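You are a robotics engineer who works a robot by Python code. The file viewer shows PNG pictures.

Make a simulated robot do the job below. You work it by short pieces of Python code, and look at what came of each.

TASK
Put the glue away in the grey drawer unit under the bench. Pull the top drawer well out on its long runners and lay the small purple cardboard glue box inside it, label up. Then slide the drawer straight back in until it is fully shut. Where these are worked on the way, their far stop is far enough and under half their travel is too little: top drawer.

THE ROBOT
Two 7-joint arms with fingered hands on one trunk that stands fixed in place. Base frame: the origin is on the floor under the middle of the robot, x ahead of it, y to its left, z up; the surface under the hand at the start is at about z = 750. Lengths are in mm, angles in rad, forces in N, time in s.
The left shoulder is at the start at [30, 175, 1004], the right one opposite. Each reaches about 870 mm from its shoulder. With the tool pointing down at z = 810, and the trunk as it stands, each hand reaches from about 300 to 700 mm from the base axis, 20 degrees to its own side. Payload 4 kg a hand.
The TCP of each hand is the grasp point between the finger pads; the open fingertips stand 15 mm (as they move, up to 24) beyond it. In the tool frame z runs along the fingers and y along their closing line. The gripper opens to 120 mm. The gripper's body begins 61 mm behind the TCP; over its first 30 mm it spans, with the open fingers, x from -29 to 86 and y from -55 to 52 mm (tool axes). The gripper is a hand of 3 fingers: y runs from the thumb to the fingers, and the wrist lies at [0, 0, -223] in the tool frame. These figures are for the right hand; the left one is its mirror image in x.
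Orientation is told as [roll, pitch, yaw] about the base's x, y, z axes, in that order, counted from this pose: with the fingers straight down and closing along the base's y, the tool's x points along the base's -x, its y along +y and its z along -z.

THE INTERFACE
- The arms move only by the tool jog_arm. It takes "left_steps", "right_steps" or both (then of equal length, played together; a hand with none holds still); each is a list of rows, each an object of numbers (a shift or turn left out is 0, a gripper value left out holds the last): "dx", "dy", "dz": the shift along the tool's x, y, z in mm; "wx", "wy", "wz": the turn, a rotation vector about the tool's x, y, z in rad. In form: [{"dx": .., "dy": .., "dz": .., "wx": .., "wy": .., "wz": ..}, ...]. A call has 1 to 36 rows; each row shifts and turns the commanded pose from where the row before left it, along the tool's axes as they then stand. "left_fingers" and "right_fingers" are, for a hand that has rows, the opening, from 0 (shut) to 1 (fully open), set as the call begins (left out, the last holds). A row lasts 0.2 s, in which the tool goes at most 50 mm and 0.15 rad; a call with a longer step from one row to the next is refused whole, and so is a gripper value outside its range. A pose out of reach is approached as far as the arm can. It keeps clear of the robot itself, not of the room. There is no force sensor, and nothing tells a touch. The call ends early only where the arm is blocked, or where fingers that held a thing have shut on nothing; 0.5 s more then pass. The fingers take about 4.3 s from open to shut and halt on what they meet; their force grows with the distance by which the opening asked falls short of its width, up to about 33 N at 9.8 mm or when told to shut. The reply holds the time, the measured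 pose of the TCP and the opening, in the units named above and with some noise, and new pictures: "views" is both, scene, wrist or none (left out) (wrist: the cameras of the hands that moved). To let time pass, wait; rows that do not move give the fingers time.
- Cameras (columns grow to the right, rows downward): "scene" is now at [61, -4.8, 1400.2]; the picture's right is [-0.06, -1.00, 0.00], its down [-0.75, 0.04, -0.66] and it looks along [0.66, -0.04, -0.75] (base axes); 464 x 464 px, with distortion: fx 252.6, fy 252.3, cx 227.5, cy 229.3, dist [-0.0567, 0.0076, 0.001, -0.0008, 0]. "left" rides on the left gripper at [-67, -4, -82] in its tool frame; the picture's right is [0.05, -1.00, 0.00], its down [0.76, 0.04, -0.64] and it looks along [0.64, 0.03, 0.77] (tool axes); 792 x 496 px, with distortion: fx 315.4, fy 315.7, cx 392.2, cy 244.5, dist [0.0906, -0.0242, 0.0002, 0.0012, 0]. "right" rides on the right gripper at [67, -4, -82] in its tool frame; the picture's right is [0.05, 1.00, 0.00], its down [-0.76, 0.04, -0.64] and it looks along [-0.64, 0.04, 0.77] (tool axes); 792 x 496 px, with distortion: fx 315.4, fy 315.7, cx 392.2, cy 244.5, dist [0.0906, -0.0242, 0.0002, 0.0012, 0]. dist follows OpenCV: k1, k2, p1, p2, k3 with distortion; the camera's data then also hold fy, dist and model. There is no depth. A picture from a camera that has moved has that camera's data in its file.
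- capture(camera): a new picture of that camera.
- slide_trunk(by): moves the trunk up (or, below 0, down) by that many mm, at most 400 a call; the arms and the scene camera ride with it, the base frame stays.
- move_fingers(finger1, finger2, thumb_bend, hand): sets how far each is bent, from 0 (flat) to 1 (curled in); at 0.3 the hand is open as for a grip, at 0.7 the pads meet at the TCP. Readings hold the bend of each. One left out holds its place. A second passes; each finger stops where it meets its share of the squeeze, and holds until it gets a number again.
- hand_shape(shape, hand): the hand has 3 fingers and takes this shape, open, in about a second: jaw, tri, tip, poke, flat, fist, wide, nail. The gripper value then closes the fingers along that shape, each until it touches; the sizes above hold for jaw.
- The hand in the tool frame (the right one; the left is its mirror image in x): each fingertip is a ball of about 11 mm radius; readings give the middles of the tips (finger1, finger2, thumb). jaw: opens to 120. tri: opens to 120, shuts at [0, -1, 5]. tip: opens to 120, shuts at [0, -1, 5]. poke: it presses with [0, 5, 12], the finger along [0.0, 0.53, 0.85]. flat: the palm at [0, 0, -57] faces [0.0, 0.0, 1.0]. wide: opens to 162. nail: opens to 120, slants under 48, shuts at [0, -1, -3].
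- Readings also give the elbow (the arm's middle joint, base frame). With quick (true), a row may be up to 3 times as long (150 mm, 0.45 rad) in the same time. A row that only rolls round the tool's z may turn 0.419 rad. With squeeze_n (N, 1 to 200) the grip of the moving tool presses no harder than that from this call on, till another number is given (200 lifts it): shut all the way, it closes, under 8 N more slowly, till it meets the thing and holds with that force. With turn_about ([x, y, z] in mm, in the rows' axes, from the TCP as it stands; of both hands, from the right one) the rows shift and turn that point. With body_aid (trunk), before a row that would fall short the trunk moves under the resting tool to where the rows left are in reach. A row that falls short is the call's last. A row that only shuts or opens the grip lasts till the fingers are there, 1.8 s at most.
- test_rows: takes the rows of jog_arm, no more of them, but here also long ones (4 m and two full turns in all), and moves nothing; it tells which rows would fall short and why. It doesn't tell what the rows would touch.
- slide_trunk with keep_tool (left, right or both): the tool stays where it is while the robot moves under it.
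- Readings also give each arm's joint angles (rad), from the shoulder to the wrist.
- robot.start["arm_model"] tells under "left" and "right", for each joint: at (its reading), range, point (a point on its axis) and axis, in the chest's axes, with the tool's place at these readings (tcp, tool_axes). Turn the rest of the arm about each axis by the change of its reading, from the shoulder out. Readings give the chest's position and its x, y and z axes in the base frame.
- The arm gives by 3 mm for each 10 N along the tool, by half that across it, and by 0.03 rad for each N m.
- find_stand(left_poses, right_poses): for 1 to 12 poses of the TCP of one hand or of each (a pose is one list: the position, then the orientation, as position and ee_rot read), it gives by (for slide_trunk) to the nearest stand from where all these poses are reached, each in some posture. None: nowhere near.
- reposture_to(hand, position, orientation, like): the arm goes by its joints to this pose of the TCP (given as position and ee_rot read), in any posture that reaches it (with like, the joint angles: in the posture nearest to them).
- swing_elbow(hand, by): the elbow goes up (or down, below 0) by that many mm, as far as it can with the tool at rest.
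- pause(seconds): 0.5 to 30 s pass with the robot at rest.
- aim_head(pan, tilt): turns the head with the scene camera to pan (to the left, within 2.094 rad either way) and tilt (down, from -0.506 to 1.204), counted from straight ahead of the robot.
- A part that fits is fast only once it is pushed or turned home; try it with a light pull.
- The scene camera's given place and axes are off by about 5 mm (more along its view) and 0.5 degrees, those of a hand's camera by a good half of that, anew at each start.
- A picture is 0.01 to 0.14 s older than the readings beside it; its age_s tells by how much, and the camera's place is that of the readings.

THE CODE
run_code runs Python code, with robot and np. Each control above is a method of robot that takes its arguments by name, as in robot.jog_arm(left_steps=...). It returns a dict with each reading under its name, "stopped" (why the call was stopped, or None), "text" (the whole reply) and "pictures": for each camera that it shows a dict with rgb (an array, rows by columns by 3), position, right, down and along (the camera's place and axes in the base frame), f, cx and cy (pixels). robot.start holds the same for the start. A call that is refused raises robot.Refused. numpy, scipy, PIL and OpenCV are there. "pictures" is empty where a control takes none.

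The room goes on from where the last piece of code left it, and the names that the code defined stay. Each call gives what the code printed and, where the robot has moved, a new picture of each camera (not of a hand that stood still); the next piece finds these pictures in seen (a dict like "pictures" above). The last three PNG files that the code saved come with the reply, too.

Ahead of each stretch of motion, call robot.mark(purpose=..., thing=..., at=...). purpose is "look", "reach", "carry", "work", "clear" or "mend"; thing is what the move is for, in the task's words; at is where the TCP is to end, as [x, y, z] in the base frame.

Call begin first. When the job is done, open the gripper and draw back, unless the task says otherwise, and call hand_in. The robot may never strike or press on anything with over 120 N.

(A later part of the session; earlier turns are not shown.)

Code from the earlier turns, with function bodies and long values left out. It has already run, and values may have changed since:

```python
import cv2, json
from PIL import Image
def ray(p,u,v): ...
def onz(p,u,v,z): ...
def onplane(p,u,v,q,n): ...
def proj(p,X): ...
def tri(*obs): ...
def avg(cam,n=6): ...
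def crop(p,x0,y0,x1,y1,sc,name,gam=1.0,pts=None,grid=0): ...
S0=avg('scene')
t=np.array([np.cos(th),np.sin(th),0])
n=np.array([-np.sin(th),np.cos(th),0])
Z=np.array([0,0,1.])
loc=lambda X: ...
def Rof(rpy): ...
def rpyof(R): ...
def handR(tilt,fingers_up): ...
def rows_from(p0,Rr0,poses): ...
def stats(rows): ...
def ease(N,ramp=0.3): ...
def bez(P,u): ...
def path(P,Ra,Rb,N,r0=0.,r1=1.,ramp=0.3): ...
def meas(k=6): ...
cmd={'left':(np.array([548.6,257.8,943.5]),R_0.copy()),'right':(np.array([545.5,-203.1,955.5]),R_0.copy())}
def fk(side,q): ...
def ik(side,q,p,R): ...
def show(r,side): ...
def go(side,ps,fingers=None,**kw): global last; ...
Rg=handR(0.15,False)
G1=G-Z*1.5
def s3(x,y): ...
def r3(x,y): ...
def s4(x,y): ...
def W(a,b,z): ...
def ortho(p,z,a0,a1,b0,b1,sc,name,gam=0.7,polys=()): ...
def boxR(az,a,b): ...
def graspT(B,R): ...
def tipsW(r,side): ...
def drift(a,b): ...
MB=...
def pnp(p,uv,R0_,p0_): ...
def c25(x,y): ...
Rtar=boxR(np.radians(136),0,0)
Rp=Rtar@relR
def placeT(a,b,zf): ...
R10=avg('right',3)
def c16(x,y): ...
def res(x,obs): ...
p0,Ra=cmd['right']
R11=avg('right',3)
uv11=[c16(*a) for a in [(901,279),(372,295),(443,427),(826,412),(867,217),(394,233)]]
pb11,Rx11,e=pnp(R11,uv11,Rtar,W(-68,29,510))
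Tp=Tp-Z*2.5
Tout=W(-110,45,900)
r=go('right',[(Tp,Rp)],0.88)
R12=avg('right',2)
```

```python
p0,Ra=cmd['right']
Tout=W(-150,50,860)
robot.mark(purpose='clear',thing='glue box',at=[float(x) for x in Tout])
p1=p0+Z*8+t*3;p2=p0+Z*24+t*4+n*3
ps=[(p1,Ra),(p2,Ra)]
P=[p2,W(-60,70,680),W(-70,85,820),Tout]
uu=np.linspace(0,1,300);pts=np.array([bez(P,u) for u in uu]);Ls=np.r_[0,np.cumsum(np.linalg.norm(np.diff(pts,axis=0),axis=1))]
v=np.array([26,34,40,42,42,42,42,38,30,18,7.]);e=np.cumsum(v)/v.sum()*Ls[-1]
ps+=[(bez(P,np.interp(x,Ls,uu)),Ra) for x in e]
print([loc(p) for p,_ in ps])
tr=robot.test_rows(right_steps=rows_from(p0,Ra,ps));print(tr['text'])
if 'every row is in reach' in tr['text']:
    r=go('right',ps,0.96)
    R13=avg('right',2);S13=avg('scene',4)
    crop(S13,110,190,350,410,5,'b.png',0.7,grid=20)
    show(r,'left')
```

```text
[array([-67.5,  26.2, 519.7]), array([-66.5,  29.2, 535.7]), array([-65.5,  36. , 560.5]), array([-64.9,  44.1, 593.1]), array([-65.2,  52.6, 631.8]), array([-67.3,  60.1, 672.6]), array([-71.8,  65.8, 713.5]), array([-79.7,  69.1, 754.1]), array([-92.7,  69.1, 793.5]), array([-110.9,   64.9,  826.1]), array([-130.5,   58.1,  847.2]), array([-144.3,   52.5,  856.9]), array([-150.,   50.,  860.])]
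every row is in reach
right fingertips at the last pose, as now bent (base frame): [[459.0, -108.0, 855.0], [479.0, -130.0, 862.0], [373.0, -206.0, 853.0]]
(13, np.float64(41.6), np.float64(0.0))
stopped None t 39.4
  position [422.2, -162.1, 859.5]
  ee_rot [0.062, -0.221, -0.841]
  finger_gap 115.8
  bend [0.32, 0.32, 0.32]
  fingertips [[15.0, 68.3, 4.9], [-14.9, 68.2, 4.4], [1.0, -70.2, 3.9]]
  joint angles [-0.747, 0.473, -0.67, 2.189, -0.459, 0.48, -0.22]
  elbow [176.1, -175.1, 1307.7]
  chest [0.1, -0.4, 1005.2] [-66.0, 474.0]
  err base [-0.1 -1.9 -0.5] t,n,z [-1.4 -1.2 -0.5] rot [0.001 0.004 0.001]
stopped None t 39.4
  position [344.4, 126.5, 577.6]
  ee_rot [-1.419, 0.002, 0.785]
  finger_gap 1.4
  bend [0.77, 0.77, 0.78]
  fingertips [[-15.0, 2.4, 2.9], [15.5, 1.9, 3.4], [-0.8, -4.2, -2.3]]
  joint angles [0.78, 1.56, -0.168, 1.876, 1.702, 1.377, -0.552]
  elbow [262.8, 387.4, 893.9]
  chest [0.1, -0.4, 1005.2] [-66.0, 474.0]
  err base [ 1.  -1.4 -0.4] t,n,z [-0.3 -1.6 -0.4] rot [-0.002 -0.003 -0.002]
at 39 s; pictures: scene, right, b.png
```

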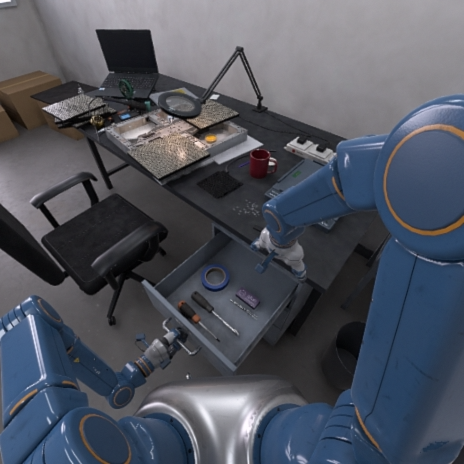

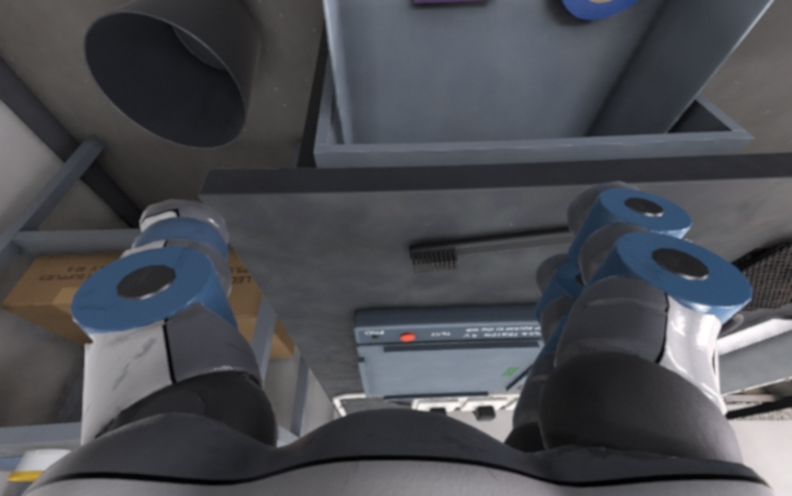

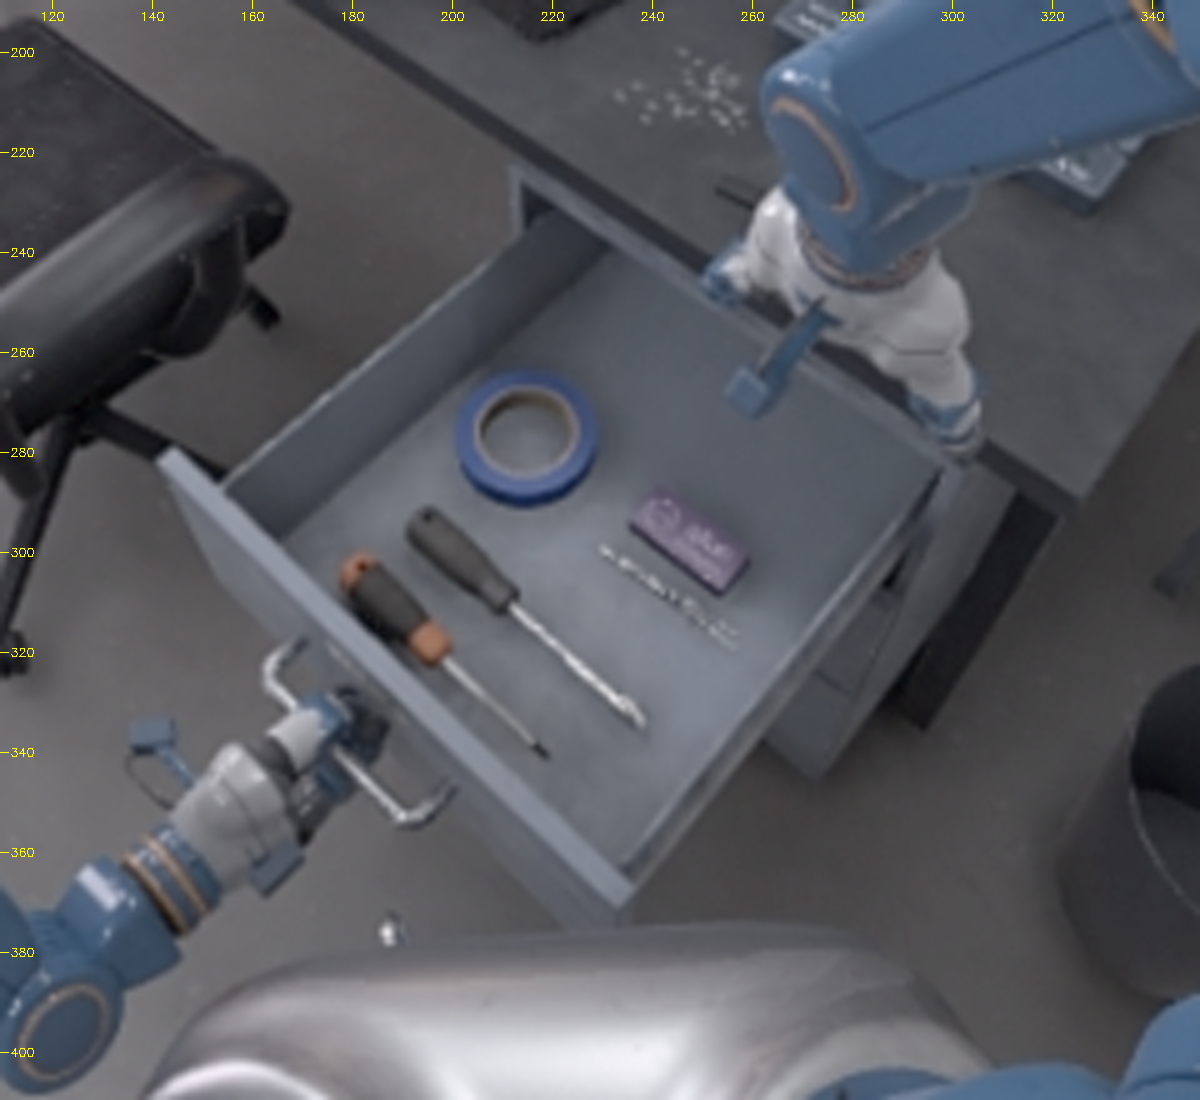

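```python
p0,Ra=cmd['left']
robot.mark(purpose='work',thing='top drawer',at=[float(x) for x in G1-n*13])
ps=path([p0,G1-n*9],Ra,Rg,24,ramp=0.35)
tr=robot.test_rows(left_steps=rows_from(p0,Ra,ps+[(G1-n*22,Rg)]));print(tr['text'])
if 'every row is in reach' in tr['text']:
    r=go('left',ps)
    R14=avg('right',3);S14=avg('scene',4);L14=avg('left',2)
    crop(R14,290,40,790,200,2.6,'a.png',0.7,grid=20)
    im=np.hstack([S0['rgb'][215:355,200:290],S14['rgb'][215:355,200:290]])
    Image.fromarray(cv2.resize((255*(im/255.)**.7).astype(np.uint8),None,fx=7,fy=7,interpolation=cv2.INTER_CUBIC)).save('b.png')
```

```text
every row is in reach
left fingertips at the last pose, as now bent (base frame): [[590.0, -99.0, 576.0], [569.0, -120.0, 576.0], [576.0, -107.0, 582.0]]
(24, np.float64(17.8), np.float64(0.0))
stopped None t 44.7
  position [570.4, -98.4, 577.3]
  ee_rot [-1.421, 0.002, 0.785]
  finger_gap 1.6
  bend [0.77, 0.77, 0.79]
  fingertips [[-14.6, 1.5, 2.8], [15.0, 0.6, 3.1], [-0.8, -4.2, -2.3]]
  joint angles [0.295, 1.824, 0.283, 1.248, 2.094, 0.915, -0.356]
  elbow [331.2, 209.9, 864.7]
  chest [0.2, -0.2, 1005.0] [-66.0, 474.0]
  err base [ 2.2  0.1 -0.7] t,n,z [ 1.6 -1.5 -0.7] rot [ 0.    -0.003 -0.002]
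at 45 s; pictures: scene, left, a.png, b.png
```

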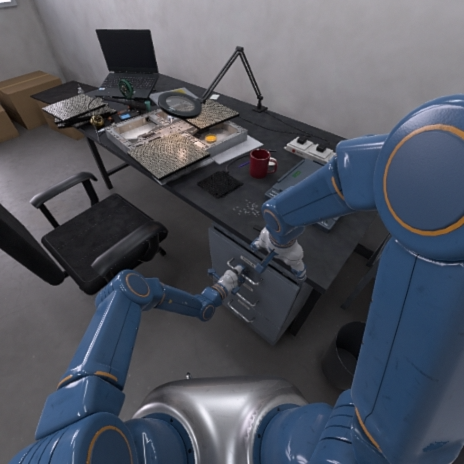

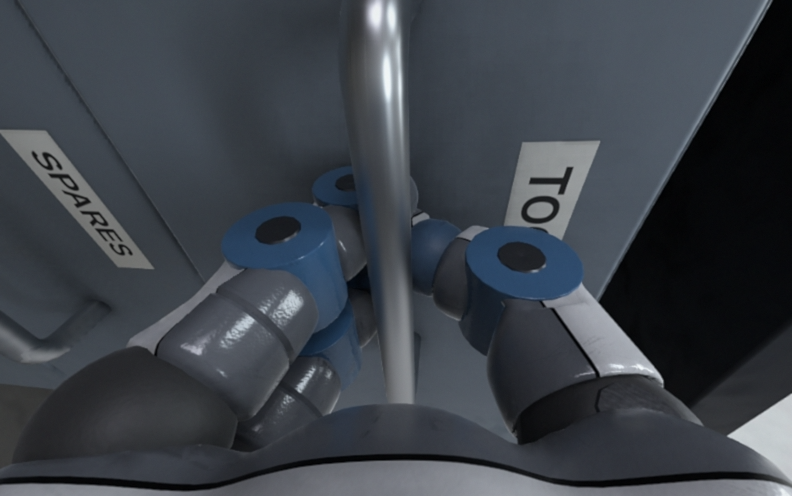

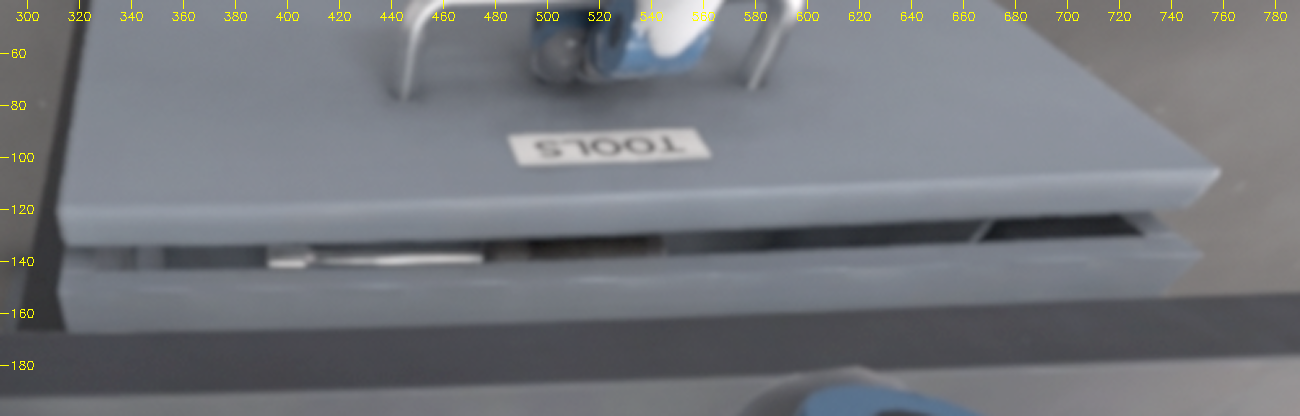

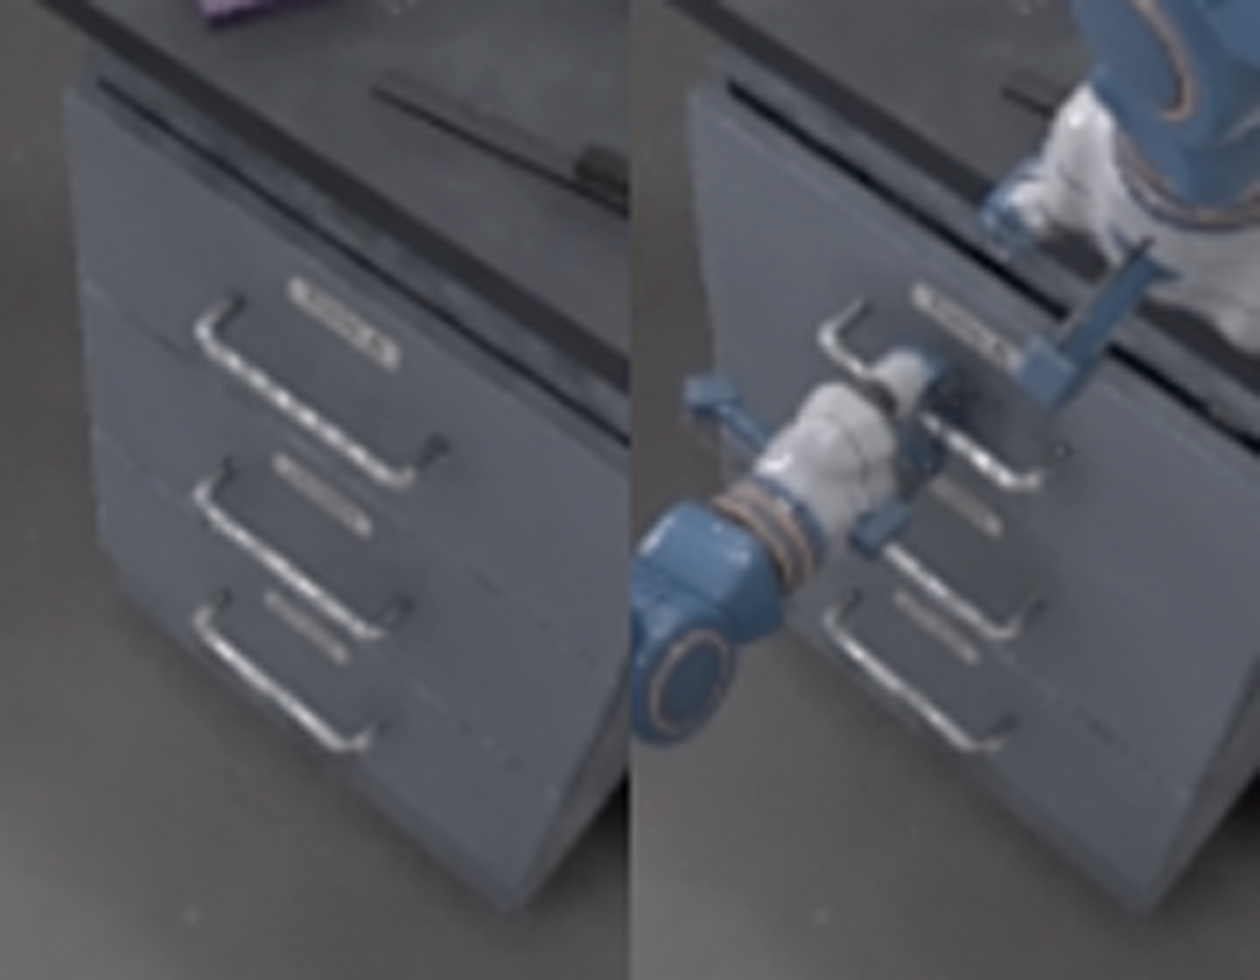

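```python
p0,Ra=cmd['left']
robot.mark(purpose='work',thing='top drawer',at=[float(x) for x in G1-n*19])
r=go('left',path([p0,G1-n*19],Ra,Rg,3))
def cmpS(S):
    im=np.hstack([S0['rgb'][215:355,200:290],S['rgb'][215:355,200:290]])
    Image.fromarray(cv2.resize((255*(im/255.)**.7).astype(np.uint8),None,fx=7,fy=7,interpolation=cv2.INTER_CUBIC)).save('b.png')
R15=avg('right',3);S15=avg('scene',4);L15=avg('left',2)
crop(R15,290,40,790,200,2.6,'a.png',0.7,grid=20);cmpS(S15)
```

```text
(3, np.float64(3.9), np.float64(0.0))
stopped None t 45.4
  position [571.7, -102.4, 576.6]
  ee_rot [-1.419, 0.002, 0.785]
  finger_gap 1.6
  bend [0.77, 0.77, 0.79]
  fingertips [[-14.6, 1.5, 2.8], [15.0, 0.6, 3.1], [-0.8, -4.2, -2.3]]
  joint angles [0.284, 1.833, 0.288, 1.223, 2.096, 0.901, -0.344]
  elbow [333.7, 205.3, 864.8]
  chest [-0.1, 0.7, 1004.0] [-66.0, 474.0]
  err base [-3.6  3.2 -1.4] t,n,z [-0.3  4.8 -1.4] rot [-0.002 -0.003 -0.002]
at 45 s; pictures: scene, left, a.png, b.png
```

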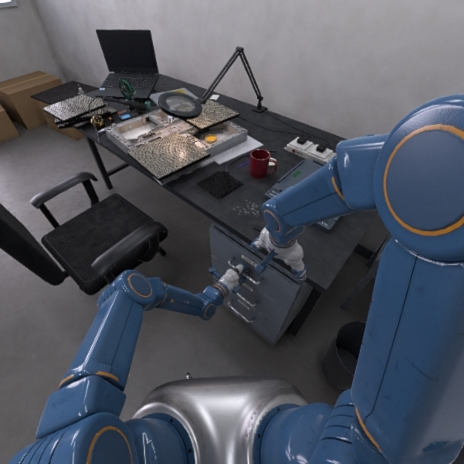

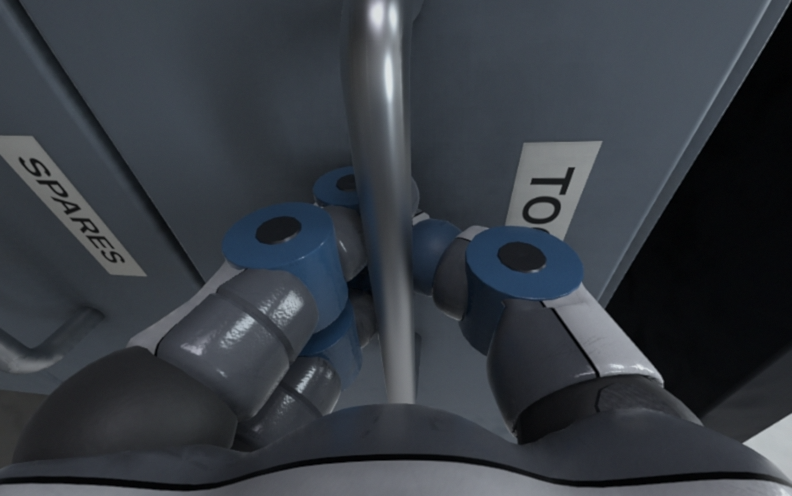

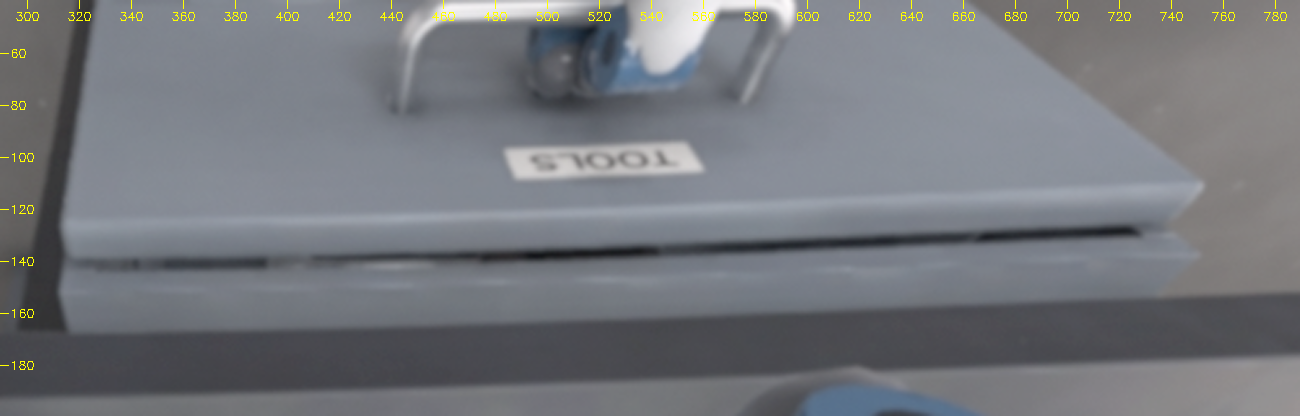

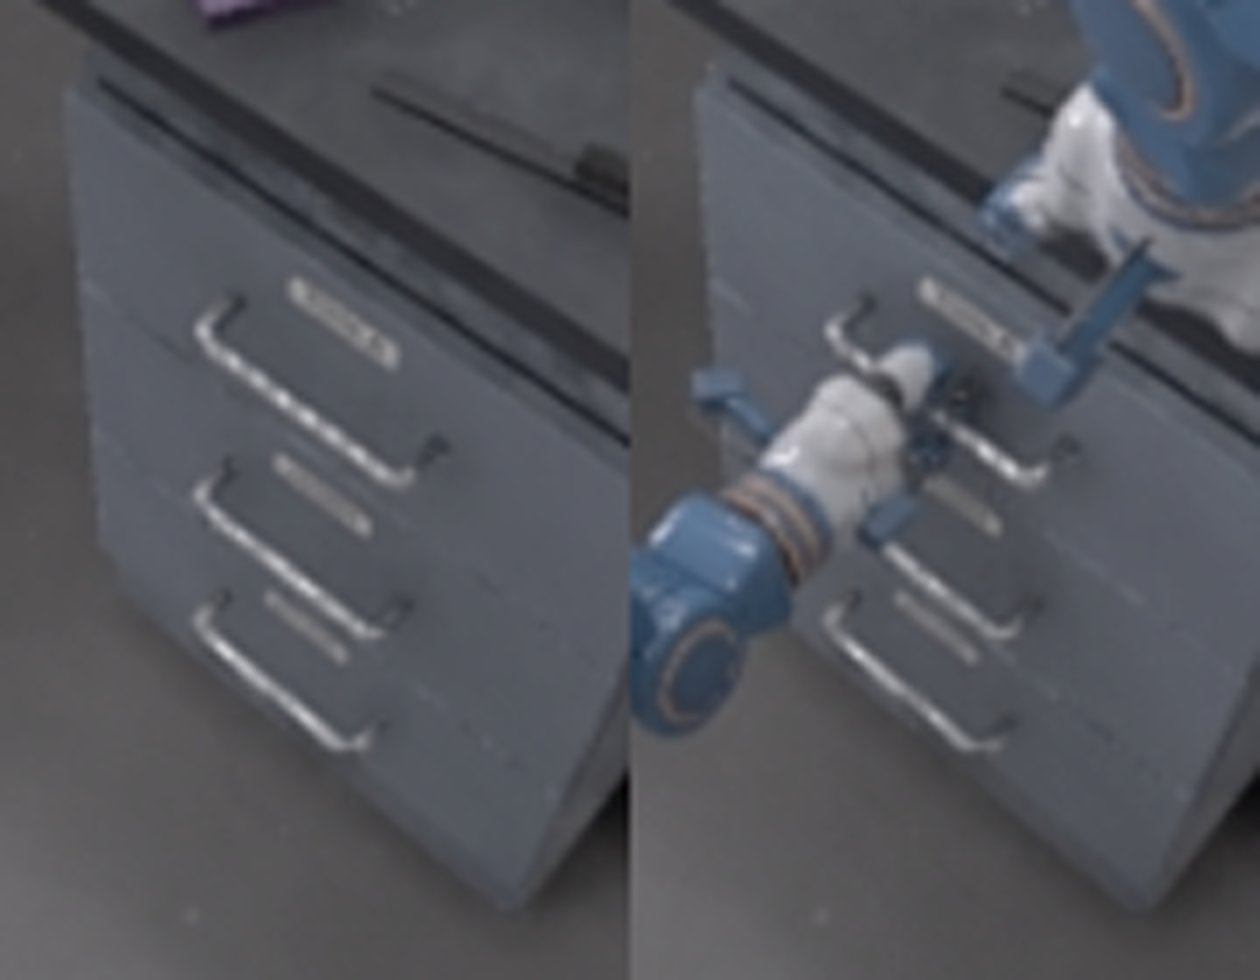

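```python
Lout=G1+n*150+Z*25
robot.mark(purpose='clear',thing='top drawer handle',at=[float(x) for x in Lout])
r=go('left',[(G1-n*s_,Rg) for s_ in (18,17,16,15,14,13,12,10)],0.42)
if r['left_finger_gap']>30 and not r['stopped']:
    p0,Ra=cmd['left']
    r=go('left',path([p0,p0+n*90+Z*2,Lout],Ra,Rg,10),0.8)
R16=avg('right',3);S16=avg('scene',6);L16=avg('left',2)
im=np.vstack([R15['rgb'][40:200,290:790],R16['rgb'][40:200,290:790]])
Image.fromarray(cv2.resize((255*(im/255.)**.7).astype(np.uint8),None,fx=2.6,fy=2.6,interpolation=cv2.INTER_CUBIC)).save('a.png');cmpS(S16)
im=np.hstack([S0['rgb'][20:330,30:380],S16['rgb'][20:330,30:380]])
Image.fromarray(cv2.resize((255*(im/255.)**.7).astype(np.uint8),None,fx=2.2,fy=2.2,interpolation=cv2.INTER_CUBIC)).save('c.png')
def shift(a,b,x0,y0,x1,y1):
    g=lambda p:cv2.cvtColor(p['rgb'],cv2.COLOR_RGB2GRAY)[y0:y1,x0:x1].astype(np.float32)
    M=np.eye(2,3,dtype=np.float32);cv2.findTransformECC(g(a),g(b),M,cv2.MOTION_TRANSLATION);return M[:,2]
print('label shift px, pressed -> released',shift(R15,R16,475,88,570,116),'bench',shift(R15,R16,390,230,480,280))
```

```text
(8, np.float64(2.0), np.float64(0.0))
stopped None t 47.5
  position [566.8, -96.2, 577.6]
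  ee_rot [-1.437, 0.004, 0.782]
  finger_gap 59.5
  bend [0.53, 0.53, 0.45]
  fingertips [[-14.8, 35.6, 4.9], [15.2, 36.0, 5.4], [0.4, -46.2, 1.9]]
  joint angles [0.302, 1.827, 0.281, 1.246, 2.079, 0.929, -0.349]
  elbow [333.9, 211.9, 859.6]
  chest [0.3, 0.6, 1004.0] [-66.0, 474.0]
  err base [-2.1  3.  -0.4] t,n,z [ 0.6  3.6 -0.4] rot [ 0.016  0.    -0.004]
(10, np.float64(20.7), np.float64(0.0))
stopped None t 49.9
  position [456.9, 13.9, 601.3]
  ee_rot [-1.421, 0.001, 0.782]
  finger_gap 97.4
  bend [0.38, 0.38, 0.37]
  fingertips [[-15.5, 59.0, 5.5], [14.9, 57.8, 5.5], [0.0, -59.9, 3.6]]
  joint angles [0.548, 1.59, 0.106, 1.787, 1.997, 1.164, -0.543]
  elbow [315.5, 320.8, 905.9]
  chest [0.9, -0.8, 1003.9] [-66.0, 474.0]
  err base [ 0.7 -0.4 -1.7] t,n,z [ 0.2 -0.8 -1.7] rot [ 0.     0.    -0.001]
label shift px, pressed -> released [ 0.257 -0.501] bench [0.155 0.094]
at 50 s; pictures: scene, left, a.png, b.png, c.png
```

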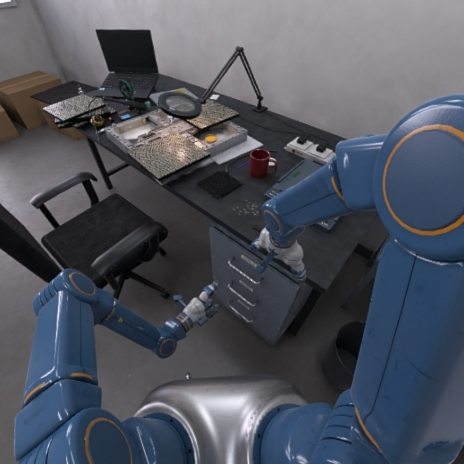

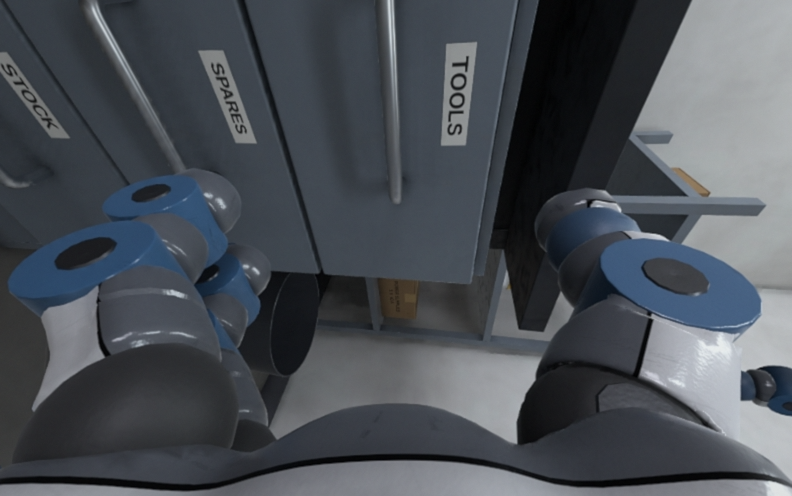

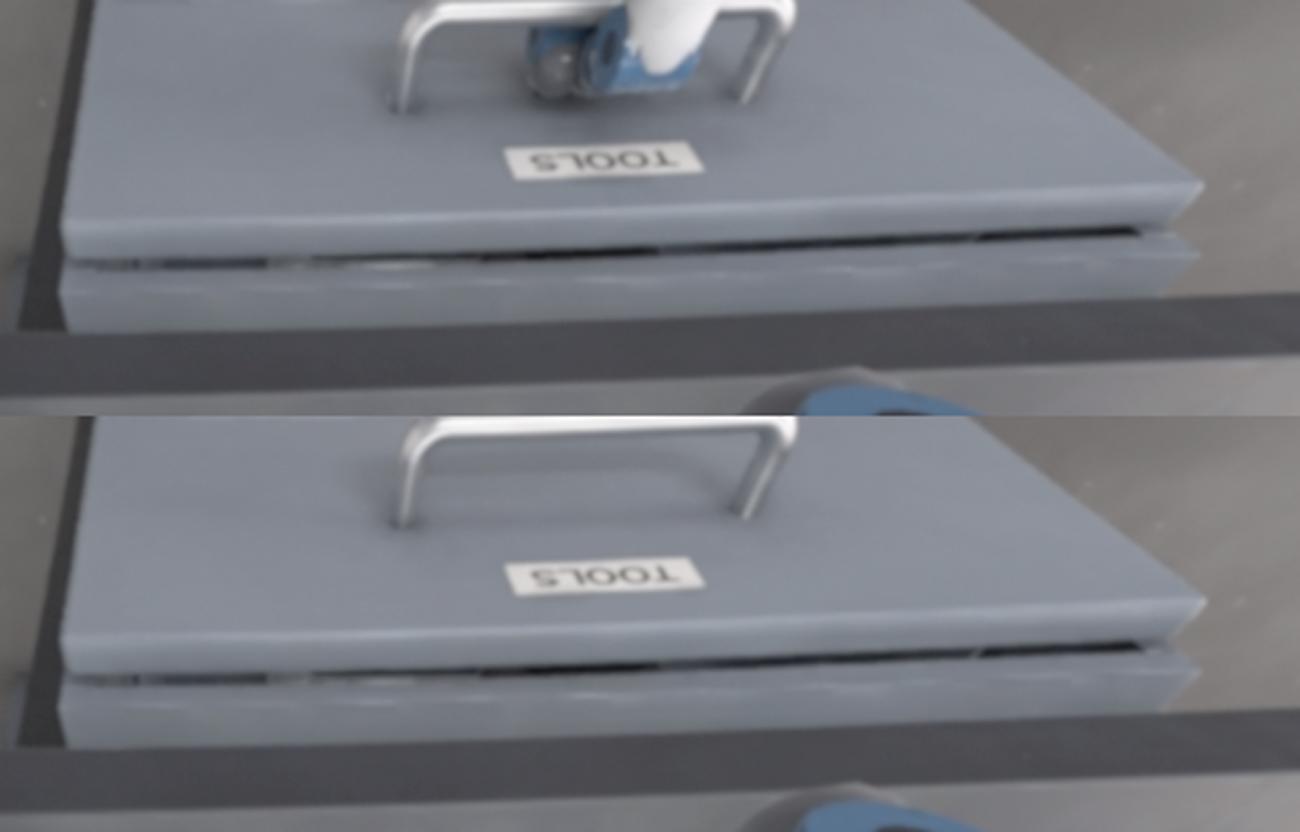

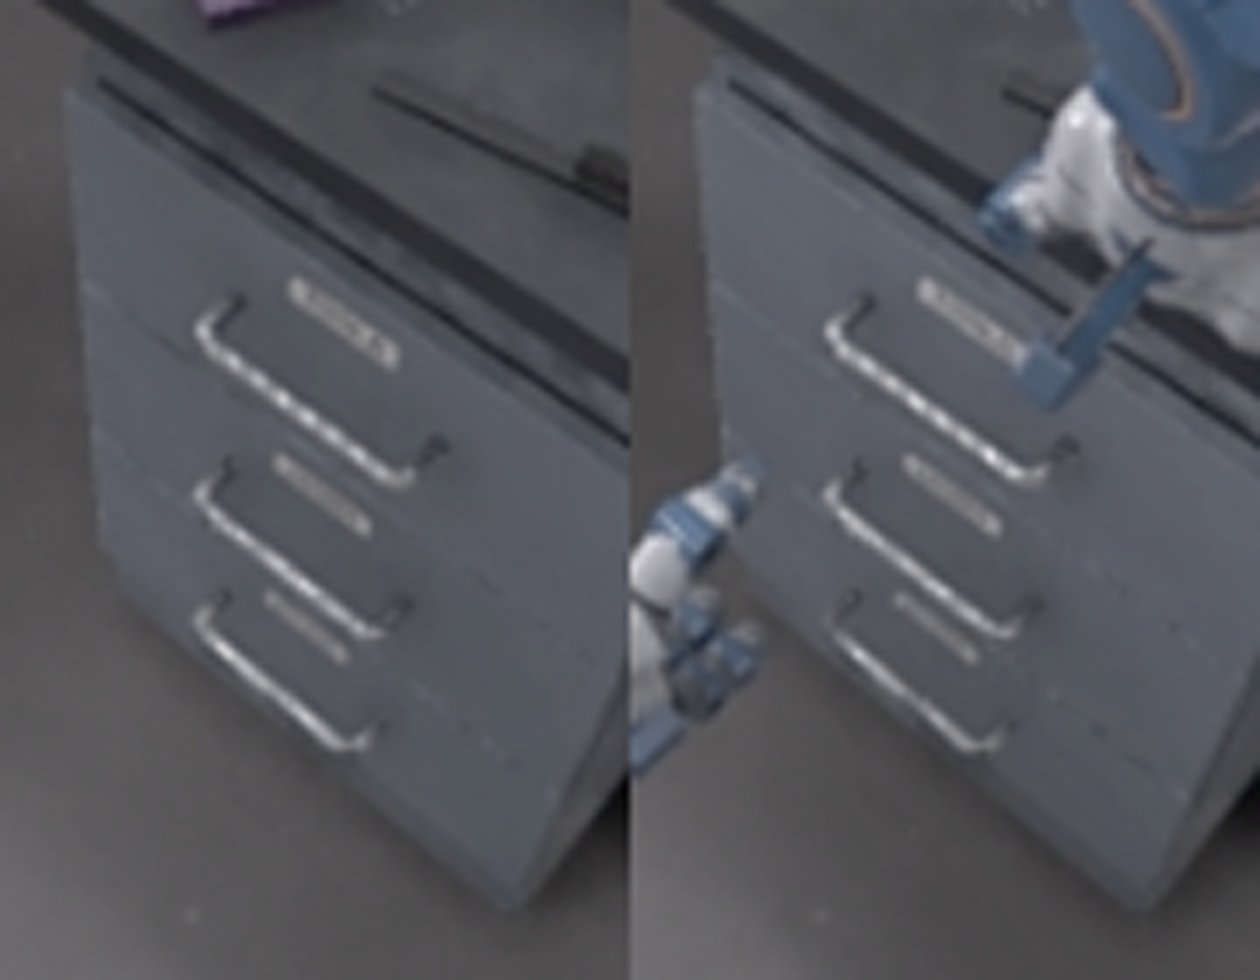

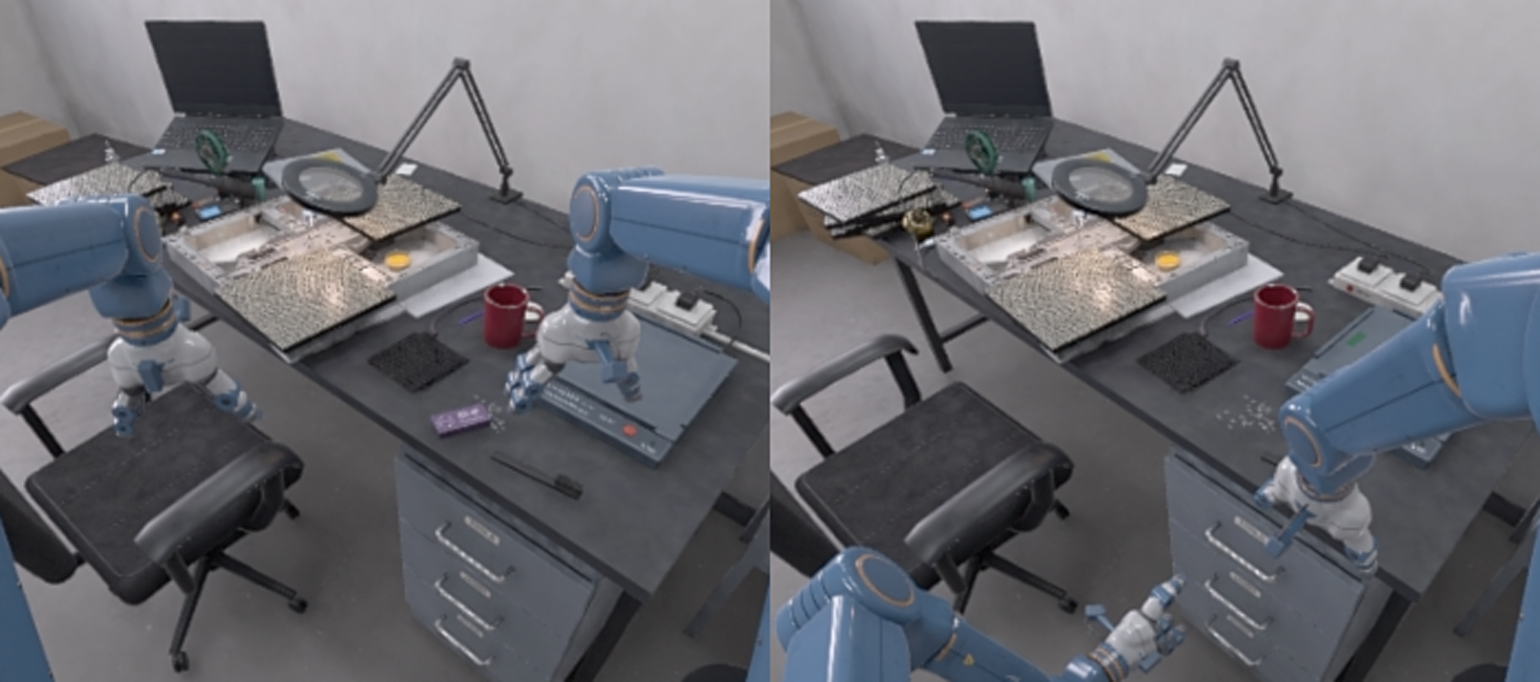

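Request:
hand_in()

```text
Handed in.
```

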